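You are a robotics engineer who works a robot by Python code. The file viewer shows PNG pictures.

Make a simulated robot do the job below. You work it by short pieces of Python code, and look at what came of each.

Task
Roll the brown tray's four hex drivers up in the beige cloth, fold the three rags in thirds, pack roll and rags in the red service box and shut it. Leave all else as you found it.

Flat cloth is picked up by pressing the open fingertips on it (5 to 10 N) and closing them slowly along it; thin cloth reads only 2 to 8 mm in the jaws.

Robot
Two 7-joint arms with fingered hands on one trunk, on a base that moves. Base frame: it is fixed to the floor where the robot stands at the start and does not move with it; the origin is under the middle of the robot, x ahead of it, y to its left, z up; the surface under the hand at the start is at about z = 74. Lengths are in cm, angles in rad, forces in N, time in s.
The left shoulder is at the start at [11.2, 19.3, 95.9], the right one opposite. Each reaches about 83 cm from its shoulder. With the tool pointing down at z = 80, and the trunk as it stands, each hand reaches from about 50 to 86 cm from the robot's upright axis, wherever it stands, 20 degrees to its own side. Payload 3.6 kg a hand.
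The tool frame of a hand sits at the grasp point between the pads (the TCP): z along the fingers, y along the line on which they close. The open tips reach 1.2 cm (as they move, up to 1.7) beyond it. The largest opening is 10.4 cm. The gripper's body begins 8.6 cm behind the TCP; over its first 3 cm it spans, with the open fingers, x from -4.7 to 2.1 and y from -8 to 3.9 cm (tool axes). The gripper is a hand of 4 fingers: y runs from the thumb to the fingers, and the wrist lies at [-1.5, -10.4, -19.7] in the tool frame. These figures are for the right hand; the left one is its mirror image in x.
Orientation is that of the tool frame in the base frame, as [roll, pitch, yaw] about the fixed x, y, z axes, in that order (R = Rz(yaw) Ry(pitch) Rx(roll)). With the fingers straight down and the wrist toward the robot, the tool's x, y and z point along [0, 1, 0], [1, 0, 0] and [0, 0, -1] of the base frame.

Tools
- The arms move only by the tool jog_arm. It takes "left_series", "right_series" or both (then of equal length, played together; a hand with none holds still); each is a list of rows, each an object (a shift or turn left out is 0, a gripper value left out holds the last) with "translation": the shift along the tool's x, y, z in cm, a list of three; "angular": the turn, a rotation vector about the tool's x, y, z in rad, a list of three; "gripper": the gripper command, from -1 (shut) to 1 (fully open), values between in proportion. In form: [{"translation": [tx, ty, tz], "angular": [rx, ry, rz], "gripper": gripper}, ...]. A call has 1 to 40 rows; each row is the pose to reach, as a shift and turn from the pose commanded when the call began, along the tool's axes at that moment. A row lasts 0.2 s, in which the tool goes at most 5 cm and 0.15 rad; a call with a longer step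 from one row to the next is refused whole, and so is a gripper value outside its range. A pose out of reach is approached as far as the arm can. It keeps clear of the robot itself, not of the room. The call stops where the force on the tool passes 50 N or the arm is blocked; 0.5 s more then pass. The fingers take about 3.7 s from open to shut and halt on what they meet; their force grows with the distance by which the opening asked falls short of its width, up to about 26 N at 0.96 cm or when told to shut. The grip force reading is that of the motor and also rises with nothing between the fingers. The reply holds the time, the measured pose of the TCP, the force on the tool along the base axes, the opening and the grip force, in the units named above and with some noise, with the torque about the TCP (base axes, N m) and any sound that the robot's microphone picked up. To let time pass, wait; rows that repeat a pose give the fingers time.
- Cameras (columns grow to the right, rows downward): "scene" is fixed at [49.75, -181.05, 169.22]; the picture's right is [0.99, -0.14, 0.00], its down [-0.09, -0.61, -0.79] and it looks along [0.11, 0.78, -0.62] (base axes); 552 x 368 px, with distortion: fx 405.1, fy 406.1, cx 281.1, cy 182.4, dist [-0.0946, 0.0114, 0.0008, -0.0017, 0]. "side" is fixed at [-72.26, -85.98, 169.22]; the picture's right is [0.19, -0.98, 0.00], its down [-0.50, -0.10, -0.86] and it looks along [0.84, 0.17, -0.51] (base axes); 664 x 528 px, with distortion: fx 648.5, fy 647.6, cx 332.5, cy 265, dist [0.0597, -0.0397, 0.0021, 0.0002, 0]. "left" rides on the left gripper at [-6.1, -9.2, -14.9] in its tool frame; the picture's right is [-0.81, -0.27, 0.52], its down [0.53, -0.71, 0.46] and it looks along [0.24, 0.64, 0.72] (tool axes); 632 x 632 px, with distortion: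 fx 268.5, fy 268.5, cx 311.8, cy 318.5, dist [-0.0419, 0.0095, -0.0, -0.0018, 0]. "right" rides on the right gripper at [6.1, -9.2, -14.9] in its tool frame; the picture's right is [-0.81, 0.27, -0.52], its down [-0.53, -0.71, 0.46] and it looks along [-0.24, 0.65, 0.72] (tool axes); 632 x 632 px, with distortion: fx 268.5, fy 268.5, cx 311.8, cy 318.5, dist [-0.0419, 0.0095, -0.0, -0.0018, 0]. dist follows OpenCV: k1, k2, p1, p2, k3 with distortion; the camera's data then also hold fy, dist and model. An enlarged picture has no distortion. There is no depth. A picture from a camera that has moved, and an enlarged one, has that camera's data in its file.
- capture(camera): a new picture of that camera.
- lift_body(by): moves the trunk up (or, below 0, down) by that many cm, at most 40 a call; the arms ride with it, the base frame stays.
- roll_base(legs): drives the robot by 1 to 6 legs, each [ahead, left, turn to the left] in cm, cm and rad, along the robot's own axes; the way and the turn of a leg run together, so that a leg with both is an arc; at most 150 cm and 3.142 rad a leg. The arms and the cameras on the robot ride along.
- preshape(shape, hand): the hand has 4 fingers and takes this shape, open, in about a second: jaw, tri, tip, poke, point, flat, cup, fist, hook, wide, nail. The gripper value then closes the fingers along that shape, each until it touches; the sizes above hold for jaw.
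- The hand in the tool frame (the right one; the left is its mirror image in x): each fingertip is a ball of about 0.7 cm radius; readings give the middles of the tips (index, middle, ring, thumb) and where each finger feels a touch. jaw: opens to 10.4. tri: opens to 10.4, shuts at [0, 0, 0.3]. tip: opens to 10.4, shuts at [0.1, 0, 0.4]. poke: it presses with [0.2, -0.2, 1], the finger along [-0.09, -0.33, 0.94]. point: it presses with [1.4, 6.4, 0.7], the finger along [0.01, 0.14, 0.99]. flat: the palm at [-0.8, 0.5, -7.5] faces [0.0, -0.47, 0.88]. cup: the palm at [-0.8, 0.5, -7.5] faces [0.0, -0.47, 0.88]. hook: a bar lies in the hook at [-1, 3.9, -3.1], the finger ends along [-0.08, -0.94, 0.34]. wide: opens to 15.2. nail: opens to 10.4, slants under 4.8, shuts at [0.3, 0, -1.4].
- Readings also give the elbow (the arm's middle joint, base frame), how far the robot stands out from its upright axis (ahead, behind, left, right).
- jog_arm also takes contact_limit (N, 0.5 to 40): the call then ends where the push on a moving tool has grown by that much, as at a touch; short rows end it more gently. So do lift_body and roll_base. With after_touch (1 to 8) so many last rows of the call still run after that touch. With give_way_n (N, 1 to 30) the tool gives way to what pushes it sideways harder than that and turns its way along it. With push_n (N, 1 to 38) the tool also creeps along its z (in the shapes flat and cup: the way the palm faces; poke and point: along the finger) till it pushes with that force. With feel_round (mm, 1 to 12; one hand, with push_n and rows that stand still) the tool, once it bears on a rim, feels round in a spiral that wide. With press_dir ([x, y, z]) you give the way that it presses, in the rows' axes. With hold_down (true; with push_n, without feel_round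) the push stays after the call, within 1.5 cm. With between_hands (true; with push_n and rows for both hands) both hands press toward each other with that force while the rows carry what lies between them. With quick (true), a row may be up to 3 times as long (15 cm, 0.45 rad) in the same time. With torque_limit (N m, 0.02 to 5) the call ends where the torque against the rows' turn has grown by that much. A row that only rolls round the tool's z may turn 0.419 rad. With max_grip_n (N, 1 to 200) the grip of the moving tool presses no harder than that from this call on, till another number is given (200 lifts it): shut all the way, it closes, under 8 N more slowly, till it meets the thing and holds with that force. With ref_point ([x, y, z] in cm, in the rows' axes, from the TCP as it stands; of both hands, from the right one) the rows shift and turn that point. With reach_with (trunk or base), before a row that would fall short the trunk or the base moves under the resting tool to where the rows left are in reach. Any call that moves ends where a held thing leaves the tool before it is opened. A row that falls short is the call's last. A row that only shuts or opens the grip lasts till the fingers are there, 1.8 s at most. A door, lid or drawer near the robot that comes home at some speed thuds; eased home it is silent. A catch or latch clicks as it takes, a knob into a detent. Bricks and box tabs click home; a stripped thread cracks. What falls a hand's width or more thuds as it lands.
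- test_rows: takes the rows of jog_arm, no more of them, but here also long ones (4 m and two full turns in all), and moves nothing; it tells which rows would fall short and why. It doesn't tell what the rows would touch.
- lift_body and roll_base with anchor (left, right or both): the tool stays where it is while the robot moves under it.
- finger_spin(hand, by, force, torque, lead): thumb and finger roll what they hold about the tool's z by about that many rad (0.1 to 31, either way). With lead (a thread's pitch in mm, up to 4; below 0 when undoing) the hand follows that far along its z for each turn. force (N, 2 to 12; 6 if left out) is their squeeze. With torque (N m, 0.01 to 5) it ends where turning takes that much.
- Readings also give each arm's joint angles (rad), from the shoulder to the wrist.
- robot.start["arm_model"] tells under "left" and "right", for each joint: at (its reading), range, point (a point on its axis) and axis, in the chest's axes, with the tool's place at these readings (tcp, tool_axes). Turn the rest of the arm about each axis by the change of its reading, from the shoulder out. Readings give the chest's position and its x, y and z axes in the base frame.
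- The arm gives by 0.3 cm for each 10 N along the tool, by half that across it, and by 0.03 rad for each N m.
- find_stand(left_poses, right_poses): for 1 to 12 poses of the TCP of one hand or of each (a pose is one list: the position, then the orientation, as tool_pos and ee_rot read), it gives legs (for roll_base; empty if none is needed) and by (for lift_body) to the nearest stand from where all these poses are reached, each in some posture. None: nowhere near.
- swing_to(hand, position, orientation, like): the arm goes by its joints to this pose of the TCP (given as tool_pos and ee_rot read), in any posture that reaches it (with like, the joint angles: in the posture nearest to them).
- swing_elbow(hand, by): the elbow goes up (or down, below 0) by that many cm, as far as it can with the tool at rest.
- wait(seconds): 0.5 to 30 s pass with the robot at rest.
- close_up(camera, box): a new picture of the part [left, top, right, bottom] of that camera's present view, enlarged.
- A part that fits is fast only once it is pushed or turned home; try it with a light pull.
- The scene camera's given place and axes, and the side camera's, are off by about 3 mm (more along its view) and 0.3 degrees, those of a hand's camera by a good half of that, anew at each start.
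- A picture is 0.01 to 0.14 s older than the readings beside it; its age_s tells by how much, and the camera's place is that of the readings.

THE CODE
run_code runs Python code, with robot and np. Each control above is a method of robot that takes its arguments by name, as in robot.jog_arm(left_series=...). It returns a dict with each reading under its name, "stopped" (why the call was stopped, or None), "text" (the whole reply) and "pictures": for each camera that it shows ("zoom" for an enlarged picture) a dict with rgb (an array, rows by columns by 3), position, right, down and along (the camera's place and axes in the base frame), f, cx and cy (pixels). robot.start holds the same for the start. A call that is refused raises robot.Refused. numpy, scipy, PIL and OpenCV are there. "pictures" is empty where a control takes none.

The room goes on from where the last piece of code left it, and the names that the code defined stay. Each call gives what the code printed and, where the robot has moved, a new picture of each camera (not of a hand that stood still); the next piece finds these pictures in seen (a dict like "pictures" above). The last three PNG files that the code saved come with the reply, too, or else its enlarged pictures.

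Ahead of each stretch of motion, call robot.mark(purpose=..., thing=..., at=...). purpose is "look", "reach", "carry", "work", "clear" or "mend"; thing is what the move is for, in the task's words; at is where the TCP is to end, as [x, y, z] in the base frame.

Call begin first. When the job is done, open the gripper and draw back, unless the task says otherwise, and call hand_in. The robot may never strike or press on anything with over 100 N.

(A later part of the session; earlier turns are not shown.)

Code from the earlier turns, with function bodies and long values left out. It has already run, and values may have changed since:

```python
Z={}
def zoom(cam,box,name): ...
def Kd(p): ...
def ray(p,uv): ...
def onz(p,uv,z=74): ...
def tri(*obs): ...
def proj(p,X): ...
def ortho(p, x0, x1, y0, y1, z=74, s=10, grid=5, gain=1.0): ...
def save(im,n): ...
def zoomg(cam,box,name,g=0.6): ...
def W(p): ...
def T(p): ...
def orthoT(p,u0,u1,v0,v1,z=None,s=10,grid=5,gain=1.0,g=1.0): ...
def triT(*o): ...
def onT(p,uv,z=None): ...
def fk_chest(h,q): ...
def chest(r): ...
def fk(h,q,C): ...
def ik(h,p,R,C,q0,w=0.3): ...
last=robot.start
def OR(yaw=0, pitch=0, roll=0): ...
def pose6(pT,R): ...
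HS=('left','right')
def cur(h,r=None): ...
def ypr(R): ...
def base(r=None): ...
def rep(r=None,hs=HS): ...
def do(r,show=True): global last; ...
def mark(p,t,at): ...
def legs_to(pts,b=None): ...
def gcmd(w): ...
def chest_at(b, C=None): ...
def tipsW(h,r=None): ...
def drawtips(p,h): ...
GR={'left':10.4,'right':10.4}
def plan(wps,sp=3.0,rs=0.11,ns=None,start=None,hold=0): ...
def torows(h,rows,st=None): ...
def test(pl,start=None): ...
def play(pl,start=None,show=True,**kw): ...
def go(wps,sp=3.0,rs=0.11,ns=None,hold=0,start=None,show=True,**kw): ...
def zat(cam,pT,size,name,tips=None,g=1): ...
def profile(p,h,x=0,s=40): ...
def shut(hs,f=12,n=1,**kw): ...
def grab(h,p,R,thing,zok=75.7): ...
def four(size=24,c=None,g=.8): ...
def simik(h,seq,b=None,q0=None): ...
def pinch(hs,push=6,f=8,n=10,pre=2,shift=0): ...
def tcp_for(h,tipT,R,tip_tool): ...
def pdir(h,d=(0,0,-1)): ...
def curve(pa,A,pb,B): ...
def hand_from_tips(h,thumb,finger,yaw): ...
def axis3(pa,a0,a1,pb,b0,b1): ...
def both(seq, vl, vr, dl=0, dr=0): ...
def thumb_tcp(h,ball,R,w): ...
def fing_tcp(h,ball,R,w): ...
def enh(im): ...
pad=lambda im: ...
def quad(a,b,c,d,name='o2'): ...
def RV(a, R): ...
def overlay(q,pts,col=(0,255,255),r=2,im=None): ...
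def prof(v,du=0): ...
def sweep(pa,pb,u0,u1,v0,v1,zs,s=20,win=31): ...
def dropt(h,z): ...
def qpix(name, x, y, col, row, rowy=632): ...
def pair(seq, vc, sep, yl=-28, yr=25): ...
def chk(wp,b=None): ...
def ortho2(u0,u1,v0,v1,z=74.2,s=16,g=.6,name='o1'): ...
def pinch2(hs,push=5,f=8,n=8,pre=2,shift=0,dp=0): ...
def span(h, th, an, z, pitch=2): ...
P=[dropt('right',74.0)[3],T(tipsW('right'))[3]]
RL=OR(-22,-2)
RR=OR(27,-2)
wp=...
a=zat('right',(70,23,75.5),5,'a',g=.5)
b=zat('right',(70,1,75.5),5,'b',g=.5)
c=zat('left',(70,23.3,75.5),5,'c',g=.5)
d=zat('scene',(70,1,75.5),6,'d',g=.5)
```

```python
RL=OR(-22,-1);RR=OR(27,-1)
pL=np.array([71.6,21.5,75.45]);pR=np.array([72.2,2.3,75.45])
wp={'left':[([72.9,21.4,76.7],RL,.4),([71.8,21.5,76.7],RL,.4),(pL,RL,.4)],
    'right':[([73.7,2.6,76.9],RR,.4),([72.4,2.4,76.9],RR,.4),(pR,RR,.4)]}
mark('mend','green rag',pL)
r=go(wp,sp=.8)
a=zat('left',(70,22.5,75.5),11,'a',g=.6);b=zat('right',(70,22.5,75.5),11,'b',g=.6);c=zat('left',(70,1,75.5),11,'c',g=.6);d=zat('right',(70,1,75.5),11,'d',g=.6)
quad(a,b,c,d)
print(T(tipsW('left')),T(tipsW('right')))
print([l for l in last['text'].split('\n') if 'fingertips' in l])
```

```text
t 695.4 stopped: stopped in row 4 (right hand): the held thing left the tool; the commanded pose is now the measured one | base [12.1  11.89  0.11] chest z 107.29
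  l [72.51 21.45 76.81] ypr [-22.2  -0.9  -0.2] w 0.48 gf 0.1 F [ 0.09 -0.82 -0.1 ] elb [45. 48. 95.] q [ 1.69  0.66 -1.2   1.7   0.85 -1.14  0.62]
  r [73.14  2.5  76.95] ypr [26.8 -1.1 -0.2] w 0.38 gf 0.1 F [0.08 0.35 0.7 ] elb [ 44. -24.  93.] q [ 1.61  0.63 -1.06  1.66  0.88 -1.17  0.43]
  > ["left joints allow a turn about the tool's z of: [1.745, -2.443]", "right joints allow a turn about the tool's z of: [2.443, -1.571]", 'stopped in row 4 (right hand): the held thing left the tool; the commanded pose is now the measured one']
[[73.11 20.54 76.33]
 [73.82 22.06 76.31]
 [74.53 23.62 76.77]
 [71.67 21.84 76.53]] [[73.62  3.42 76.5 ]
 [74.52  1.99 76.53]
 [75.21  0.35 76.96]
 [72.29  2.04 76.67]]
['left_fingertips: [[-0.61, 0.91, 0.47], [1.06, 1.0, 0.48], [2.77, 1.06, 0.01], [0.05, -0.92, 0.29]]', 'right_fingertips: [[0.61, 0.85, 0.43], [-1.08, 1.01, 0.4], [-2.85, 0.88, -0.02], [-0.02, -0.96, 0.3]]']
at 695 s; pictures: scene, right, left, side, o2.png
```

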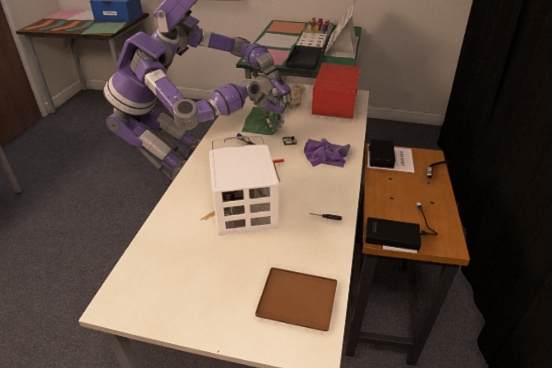

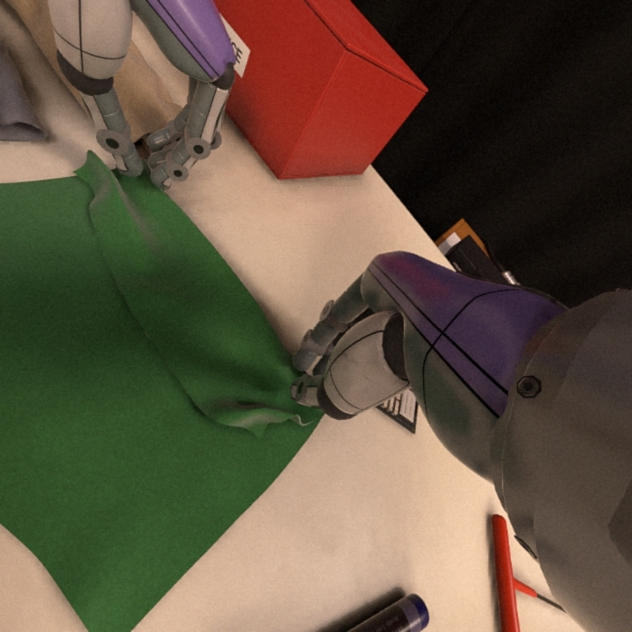

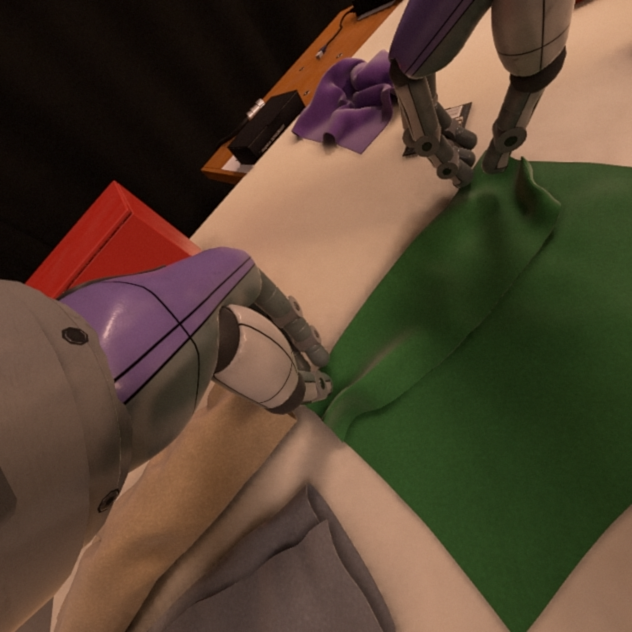

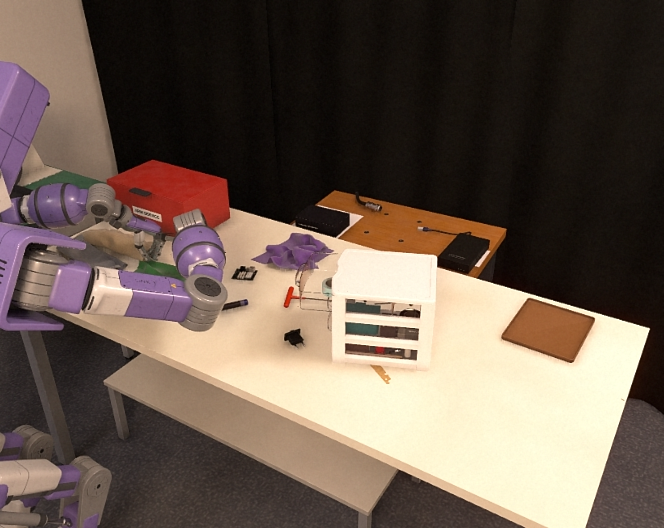

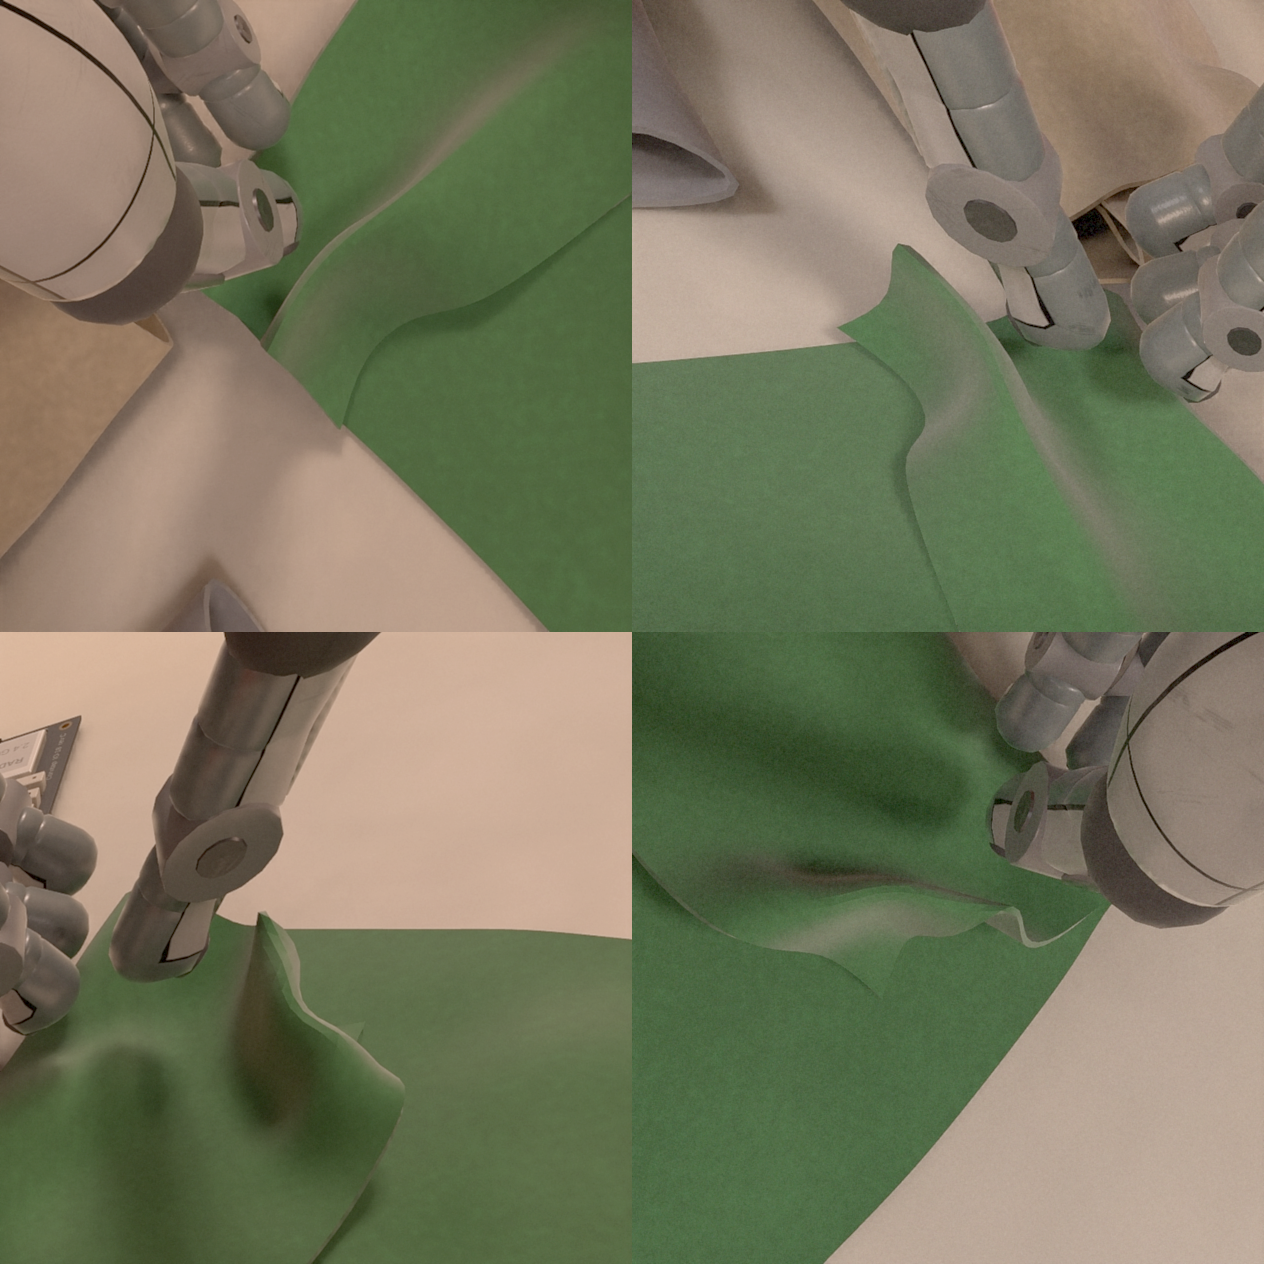

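```python
wp={'left':[([71.7,21.5,76.5],RL,.4),(pL,RL,.4)],
    'right':[([72.3,2.35,76.6],RR,.4),(pR,RR,.4)]}
r=go(wp,sp=.8)
if not r['stopped']:
    ser={}
    n=10
    for h in HS:
        ser[h+'_series']=[{}]*3+[{'gripper':gcmd(.4+5.8*(i+1)/n),'translation':[0,-2.9*(i+1)/n,0]} for i in range(n)]
    mark('mend','green rag',[68.9,22.6,75.3])
    r=robot.jog_arm(**ser,push_n=3);do(r);GR['left']=GR['right']=6.2
a=zat('left',(69,22.5,75.5),12,'a',g=.6);b=zat('right',(69,22.5,75.5),12,'b',g=.6);c=zat('left',(69,1,75.5),12,'c',g=.6);d=zat('right',(69,1,75.5),12,'d',g=.6)
quad(a,b,c,d)
print(T(tipsW('left')),T(tipsW('right')))
```

```text
t 696.8 stopped: None | base [12.11 11.89  0.11] chest z 107.28
  l [71.59 21.5  75.43] ypr [-22.2  -1.   -0.2] w 0.48 gf 0.1 F [-0.19 -0.92  0.8 ] elb [44. 49. 94.] q [ 1.66  0.68 -1.21  1.73  0.82 -1.13  0.64]
  r [72.23  2.3  75.44] ypr [26.8 -1.1 -0.2] w 0.42 gf 0.0 F [0.25 0.2  0.7 ] elb [ 44. -24.  92.] q [ 1.58  0.65 -1.07  1.69  0.85 -1.15  0.45]
  > ["left joints allow a turn about the tool's z of: [1.92, -2.618]", "right joints allow a turn about the tool's z of: [2.618, -1.745]"]
t 699.9 stopped: None | base [12.1  11.89  0.11] chest z 107.28
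  l [68.88 22.62 75.21] ypr [-22.2  -0.8  -0.2] w 6.32 gf 0.0 F [-0.74 -0.59  2.6 ] elb [42. 51. 94.] q [ 1.61  0.75 -1.2   1.85  0.79 -1.14  0.69]
  r [69.64  1.   75.36] ypr [26.8 -0.9 -0.2] w 6.48 gf 0.1 F [-0.16  0.15  3.8 ] elb [ 42. -26.  92.] q [ 1.53  0.73 -1.05  1.81  0.84 -1.16  0.49]
  > ['left_touch: [-, [0.95, 3.94, 1.22], -, -]', "left joints allow a turn about the tool's z of: [2.443, -2.618]", "right joints allow a turn about the tool's z of: [2.793, -2.269]"]
[[72.4  20.54 74.73]
 [72.99 22.14 74.86]
 [73.49 23.7  75.1 ]
 [65.23 24.08 74.94]] [[73.19  3.42 74.91]
 [73.74  1.82 74.93]
 [74.3   0.24 75.29]
 [66.18 -0.78 75.09]]
at 700 s; pictures: scene, right, left, side, o2.png
```

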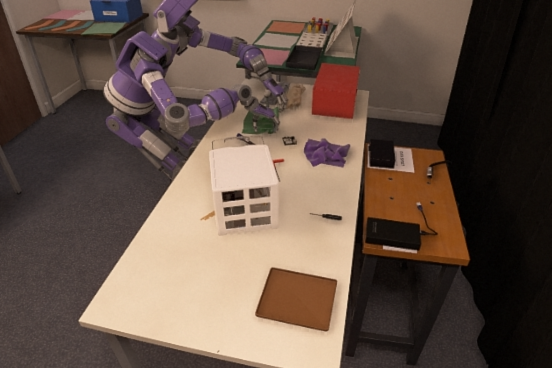

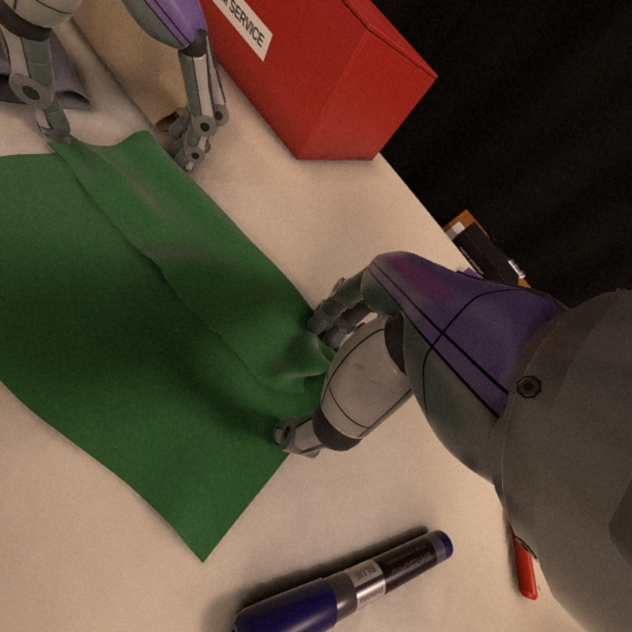

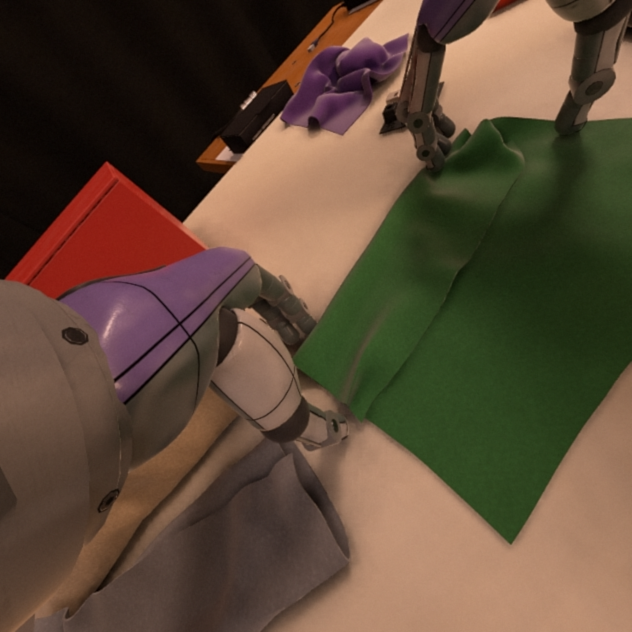

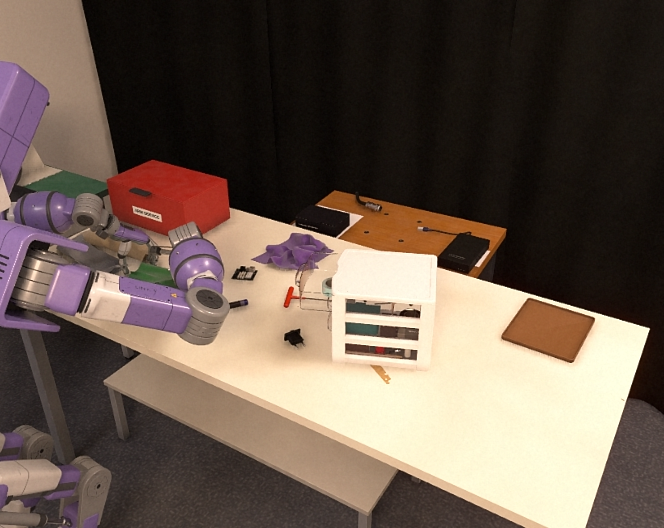

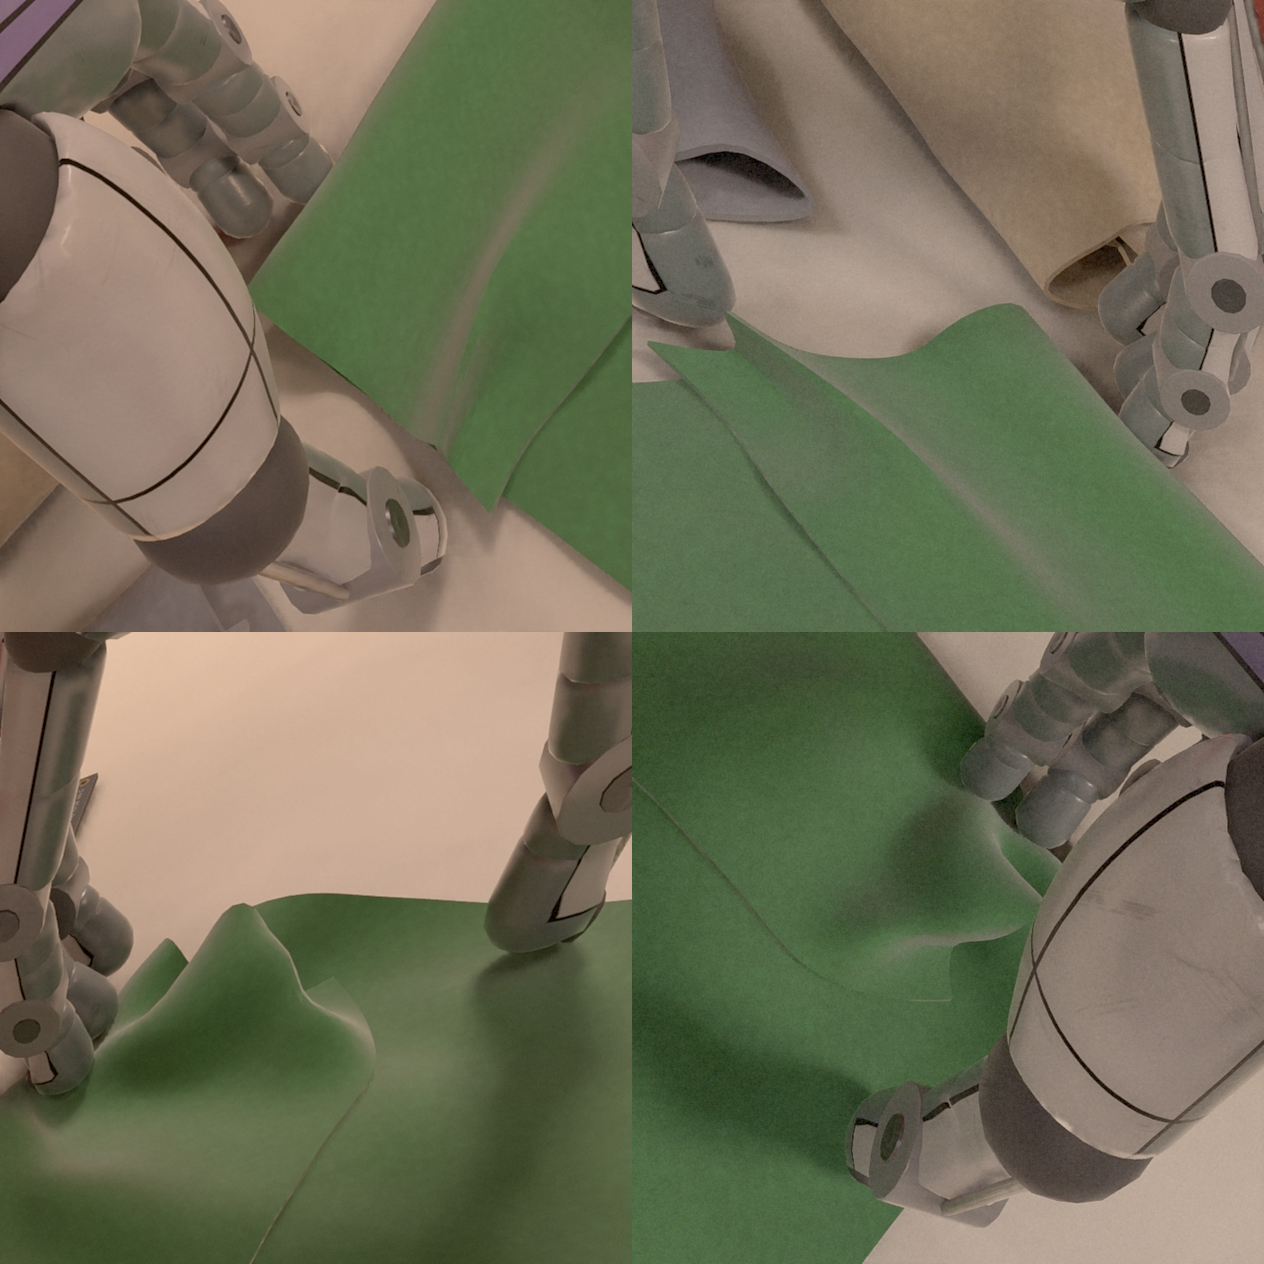

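```python
wp={'left':[([68.5,22.8,78.2],OR(-25),6.2),([63,22,81],OR(-60),5),([59.0,20.5,80.5],OR(-90),4.0)],
    'right':[([69.2,0.8,78.4],OR(29),6.2),([63.5,1,81],OR(60),5),([60,1.5,80.5],OR(90),4.0)]}
chk(wp)
mark('reach','green rag',[59,20.5,80.5])
r=go(wp,sp=2.0,rs=.13)
ortho2(52,80,-8,30,z=74.1,s=15)
zat('scene',(65,11,75),26,'a')
save(Z['a']['im'],'s1')
```

```text
l [68.5 22.8 78.2] [-25.  -0.   0.] q [ 1.66  0.79 -1.17  1.9   0.86 -1.16  0.64] err 0.0 0.00 elb [42. 52. 95.] wr [60. 29. 98.]
  l [63 22 81] [-60.  -0.   0.] q [ 1.66  0.88 -1.09  1.95  1.34 -1.11 -0.08] err 0.0 0.00 elb [41. 54. 96.] wr [ 59.  32. 101.]
  l [59.  20.5 80.5] [-90.  -0.   0.] q [ 1.64  0.81 -1.06  1.89  1.63 -1.24 -0.65] err 0.0 0.00 elb [42. 52. 95.] wr [ 60.  31. 100.]
  r [69.2  0.8 78.4] [29. -0.  0.] q [ 1.57  0.76 -1.03  1.86  0.91 -1.18  0.46] err 0.0 0.00 elb [ 42. -27.  93.] wr [61. -6. 98.]
  r [63.5  1.  81. ] [60. -0.  0.] q [ 1.56  0.86 -0.95  1.93  1.33 -1.17 -0.15] err 0.0 0.00 elb [ 40. -29.  95.] wr [ 60.  -9. 101.]
  r [60.   1.5 80.5] [90. -0.  0.] q [ 1.55  0.81 -0.92  1.85  1.63 -1.33 -0.72] err 0.0 0.00 elb [ 41. -28.  94.] wr [ 61.  -9. 100.]
t 703.1 stopped: None | base [12.1  11.89  0.11] chest z 107.22
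  l [59.04 20.39 80.42] ypr [-90.1  -0.3   0. ] w 3.96 gf 0.0 F [-0.34 -0.23  0.  ] elb [42. 53. 97.] q [ 1.7   0.83 -1.15  1.89  1.66 -1.2  -0.65]
  r [60.04  1.43 80.45] ypr [90.4  0.2  0. ] w 4.1 gf 0.1 F [0.15 0.16 0.6 ] elb [ 41. -29.  95.] q [ 1.6   0.84 -1.    1.84  1.67 -1.29 -0.74]
  > ["left joints allow a turn about the tool's z of: [2.793, -2.967]", "right joints allow a turn about the tool's z of: [3.142, -2.618]"]
at 703 s; pictures: scene, right, left, side, o1.png, s1.png
```

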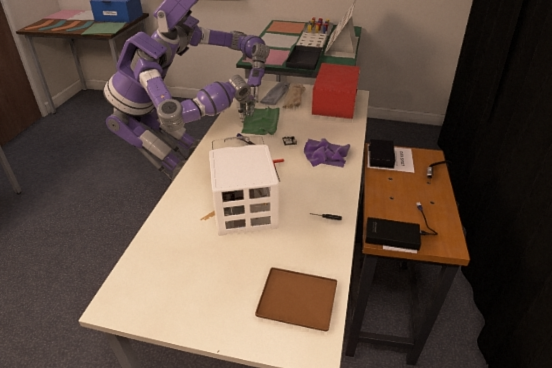

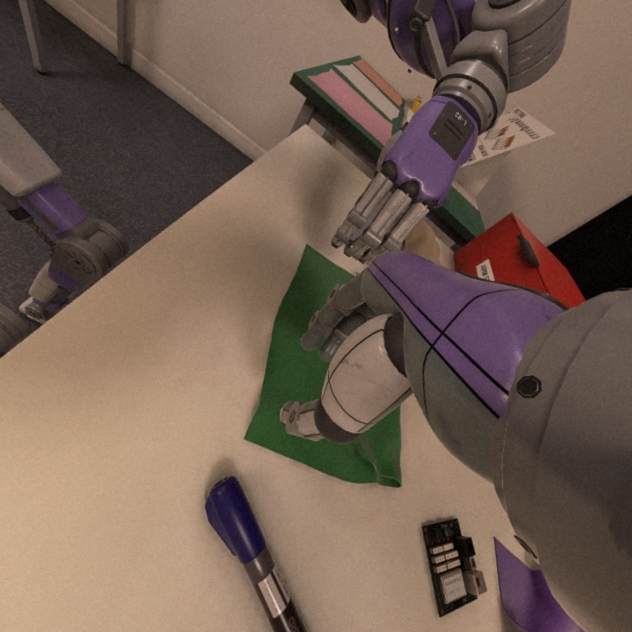

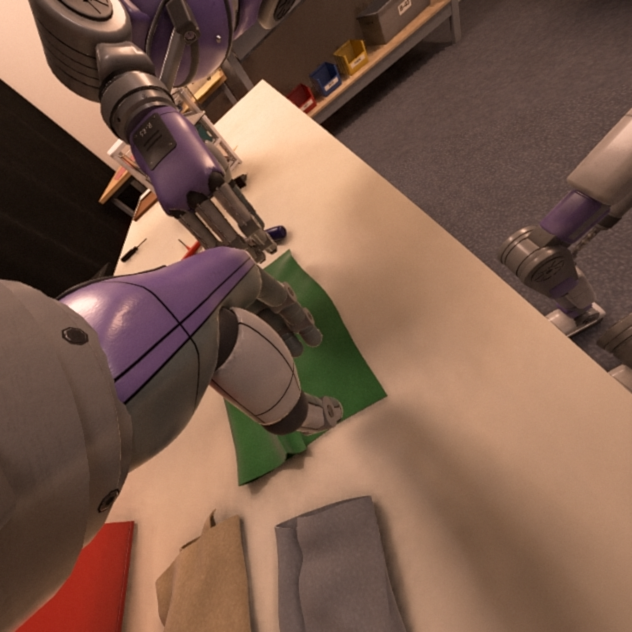

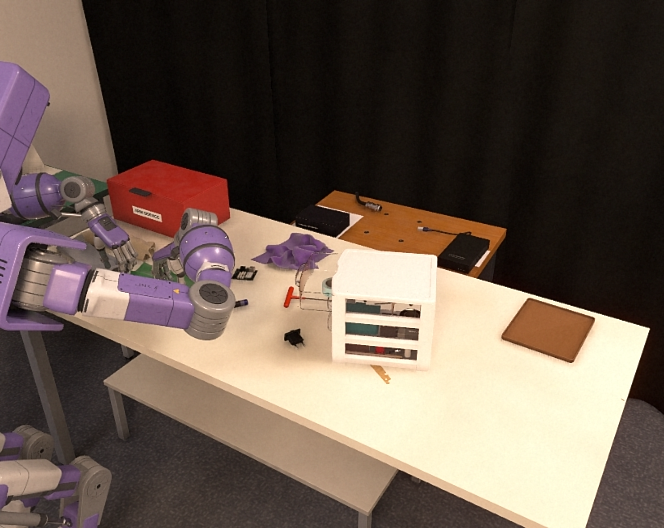

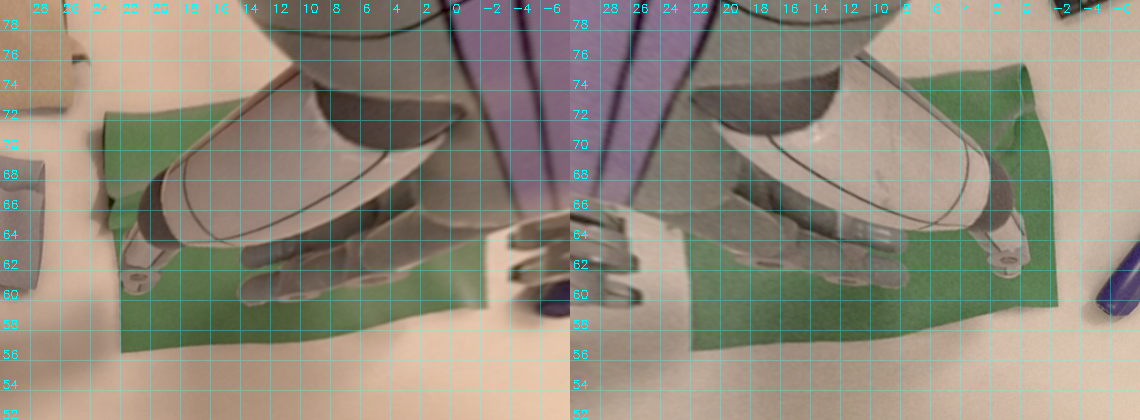

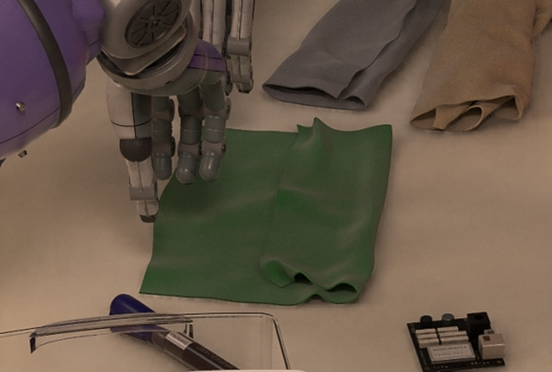

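```python
RL=OR(-85);RR=OR(97)
pL=thumb_tcp('left',[58.25,21.55,75.1],RL,4.0);pR=thumb_tcp('right',[61.25,-1.65,75.1],RR,4.0)
print(pL,pR)
mark('reach','green rag',pL)
r=robot.roll_base(legs=legs_to([(20,10.5,0)]),anchor='both');do(r)
wp={'left':[(pL+[0,0,2],RL,4.0),(pL+[0,0,.15],RL,4.0)],'right':[(pR+[0,0,2],RR,4.0),(pR+[0,0,.15],RR,4.0)]}
r=go(wp,sp=1.3)
a=zat('left',(58.3,19,74.5),11,'a',g=.6);b=zat('right',(58.3,19,74.5),11,'b',g=.6);c=zat('left',(61,1,74.5),11,'c',g=.6);d=zat('right',(61,1,74.5),11,'d',g=.6)
for q,h in((a,'left'),(b,'left'),(c,'right'),(d,'right')): q['im']=overlay(q,dropt(h,74.0),r=3)
quad(a,b,c,d)
print(T(tipsW('left')),T(tipsW('right')))
```

```text
[58.49 18.83 75.43] [60.92  1.06 75.43]
t 705.5 stopped: None | base [19.79 10.54  0.17] chest z 107.26
  l [58.72 20.55 80.37] ypr [-89.9  -0.3   0. ] w 3.92 gf 0.1 F [-0.06 -0.98  0.2 ] elb [45. 55. 98.] q [ 1.63  1.03 -1.15  2.21  1.62 -1.11 -0.51]
  r [59.7   1.62 80.4 ] ypr [90.4  0.2  0.1] w 4.12 gf 0.1 F [-0.1   0.28  0.5 ] elb [ 45. -33.  95.] q [ 1.51  0.96 -0.99  2.17  1.58 -1.21 -0.52]
t 707.4 stopped: None | base [19.8  10.53  0.17] chest z 107.26
  l [58.45 18.82 75.56] ypr [-85.2   0.1  -0.1] w 3.92 gf 0.0 F [-0.18 -0.39  0.5 ] elb [45. 55. 95.] q [ 1.53  0.98 -1.22  2.2   1.42 -1.01 -0.41]
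  r [60.9   1.05 75.59] ypr [97.  -0.2  0.1] w 4.12 gf 0.0 F [0.06 0.13 0.7 ] elb [ 45. -31.  93.] q [ 1.45  0.91 -1.04  2.03  1.59 -1.21 -0.76]
  > ["left joints allow a turn about the tool's z of: [3.316, -1.047]", "right joints allow a turn about the tool's z of: [1.92, -2.967]"]
[[58.08 15.96 75.24]
 [59.76 16.2  75.21]
 [61.31 16.24 75.55]
 [58.14 21.68 75.3 ]] [[59.97  3.68 75.24]
 [61.65  3.86 75.28]
 [63.25  4.12 75.54]
 [61.23 -1.83 75.29]]
at 707 s; pictures: scene, right, left, side, o2.png
```

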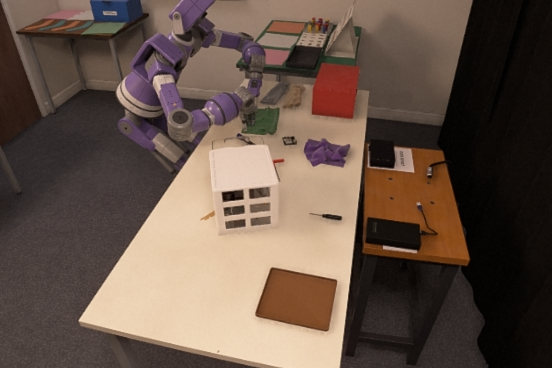

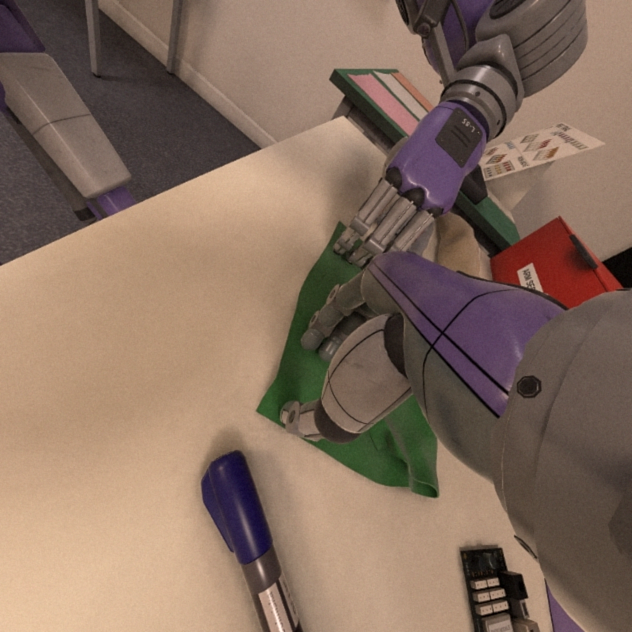

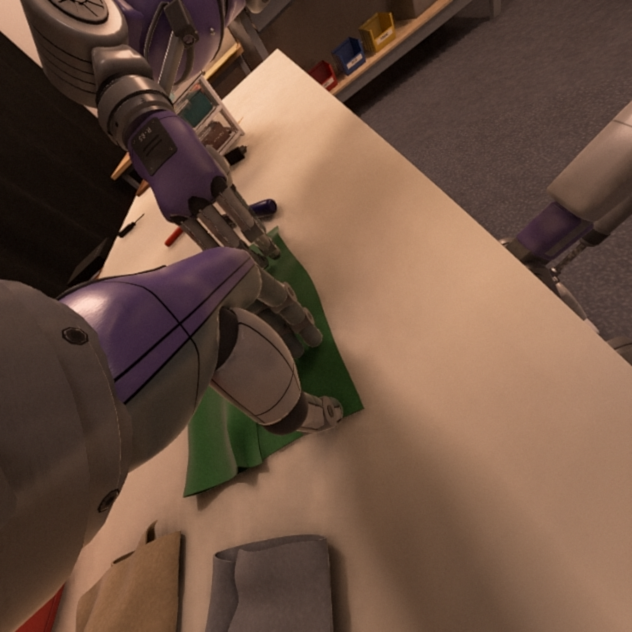

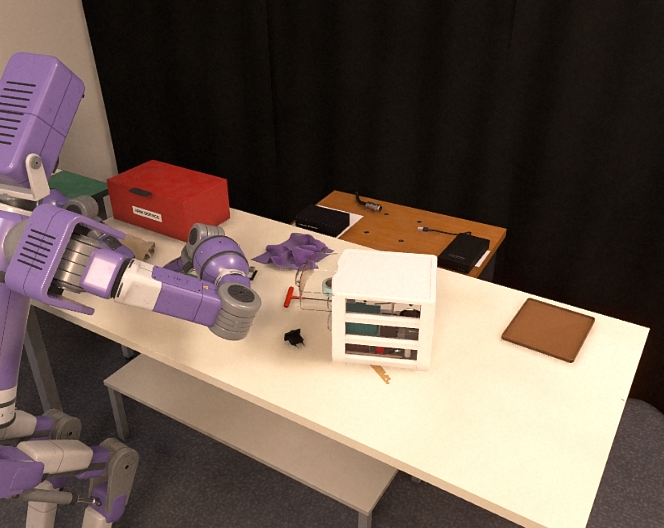

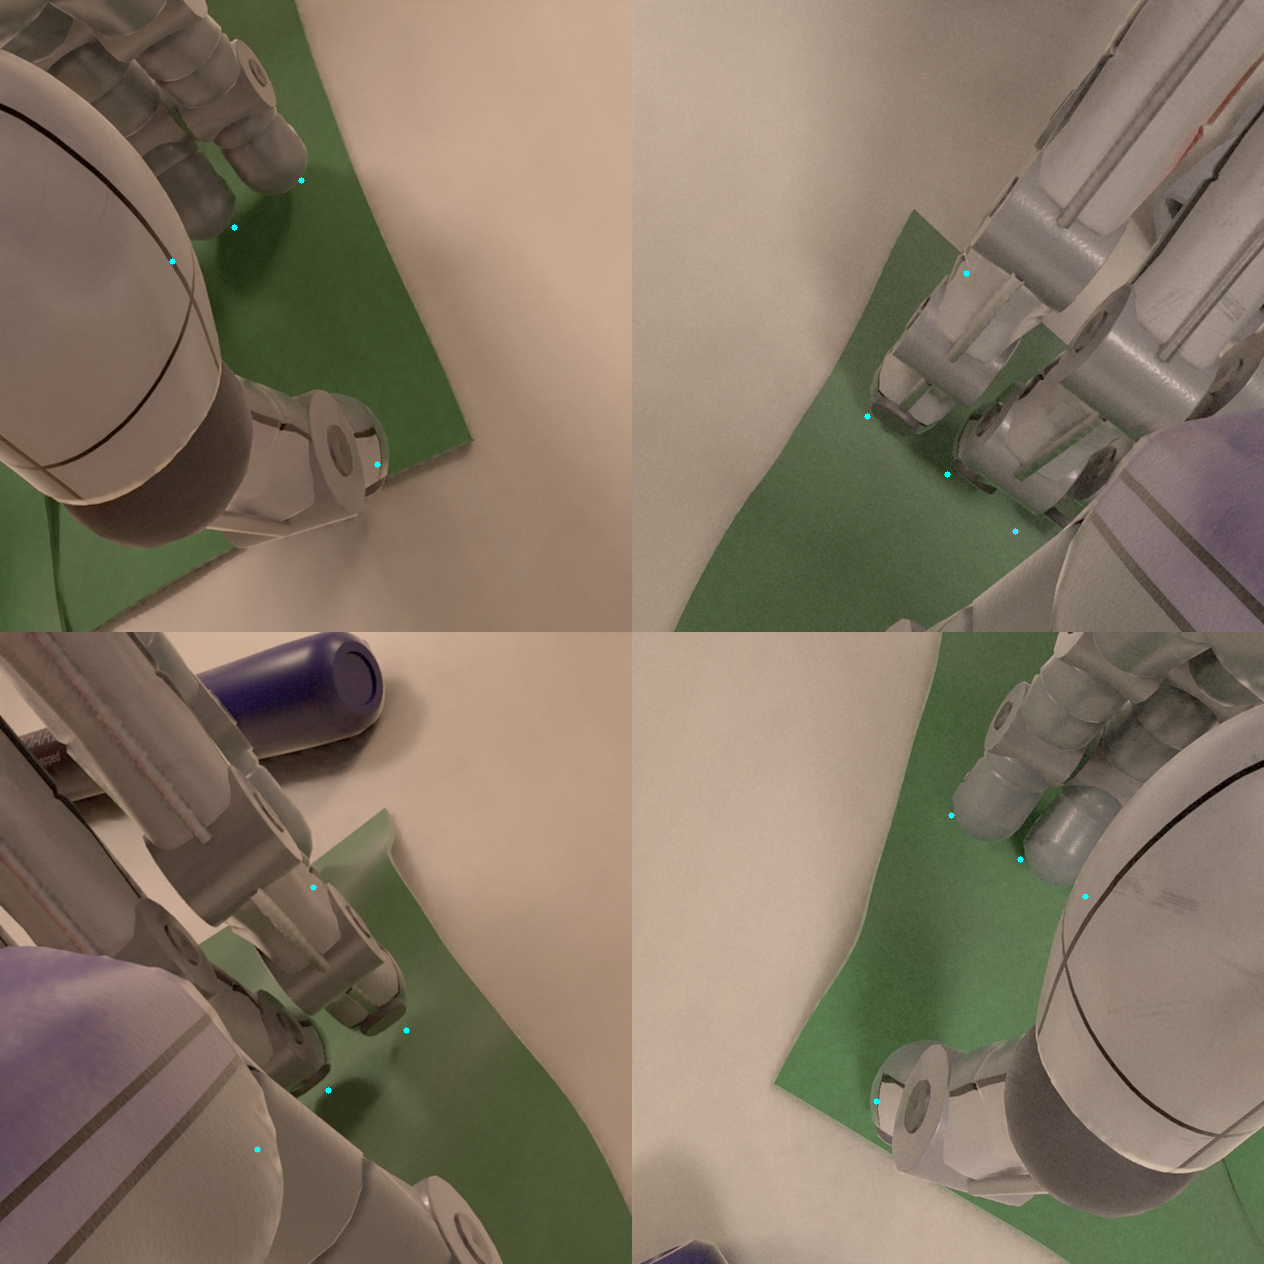

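```python
def pinch3(hs,push=7,f=8,n=10,pre=2,shift=1.3,off=None):
    ser={}
    for h in hs:
        w=GR[h];sh=shift[h] if isinstance(shift,dict) else shift;o=np.array((off or {}).get(h,[0,0,0]),float)
        ser[h+'_series']=[{'translation':list(o)}]*pre+[{'gripper':gcmd(w*(1-(i+1)/n)),'translation':list(o+[0,sh*(i+1)/n,0])} for i in range(n)]+[{'gripper':-1,'translation':list(o+[0,sh,0])}]
    r=robot.jog_arm(**ser,push_n=push,max_grip_n=f);do(r,False)
    for h in hs: GR[h]=0
    rep(last,hs);return r
mark('work','green rag',[58.5,17.5,75.2])
r=pinch3(HS,off={'left':[0,.2,0]})
pl,RL_=cur('left');pr,RR_=cur('right')
r=go({'left':[(pl+[0,0,.6],RL,0),(pl+[.5,.5,3.0],RL,0)],'right':[(pr+[0,0,.6],RR,0),(pr+[.5,-.5,3.0],RR,0)]},ns=[3,4],max_grip_n=12)
a=zat('left',(59,18,77),13,'a',g=.6);b=zat('right',(59,18,77),13,'b',g=.6);c=zat('left',(61,2,77),13,'c',g=.6);d=zat('right',(61,2,77),13,'d',g=.6)
quad(a,b,c,d)
zat('scene',(65,11,75),26,'e');save(Z['e']['im'],'s1')
```

```text
t 710.5 stopped: None | base [19.8  10.53  0.17] chest z 107.27
  l [58.62 17.14 75.17] ypr [-85.2   0.5   0. ] w 1.1 gf 8.1 F [ 0.92 -1.9   7.  ] elb [46. 53. 94.] q [ 1.52  0.93 -1.22  2.19  1.38 -1.01 -0.37]
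  r [60.72  2.42 75.16] ypr [96.8  0.2 -0.1] w 1.54 gf 8.2 F [0.12 0.26 8.5 ] elb [ 46. -31.  92.] q [ 1.44  0.87 -1.04  2.03  1.56 -1.19 -0.74]
  > ["left joints allow a turn about the tool's z of: [3.316, -1.571]", "right joints allow a turn about the tool's z of: [1.92, -2.967]"]
t 712.4 stopped: None | base [19.8  10.53  0.17] chest z 107.26
  l [59.05 17.72 77.79] ypr [-84.8  -0.2  -0.2] w 0.62 gf 11.3 F [ 0.25 -3.85  0.1 ] elb [46. 54. 95.] q [ 1.58  0.94 -1.19  2.21  1.44 -1.07 -0.34]
  r [61.27  1.92 77.93] ypr [96.8  0.1  0. ] w 0.73 gf 12.1 F [-0.2   3.13  0.3 ] elb [ 46. -31.  94.] q [ 1.49  0.88 -1.01  2.04  1.61 -1.25 -0.71]
  > ["left joints allow a turn about the tool's z of: [3.142, -1.047]", "right joints allow a turn about the tool's z of: [1.92, -2.793]"]
at 712 s; pictures: scene, right, left, side, o2.png, s1.png
```

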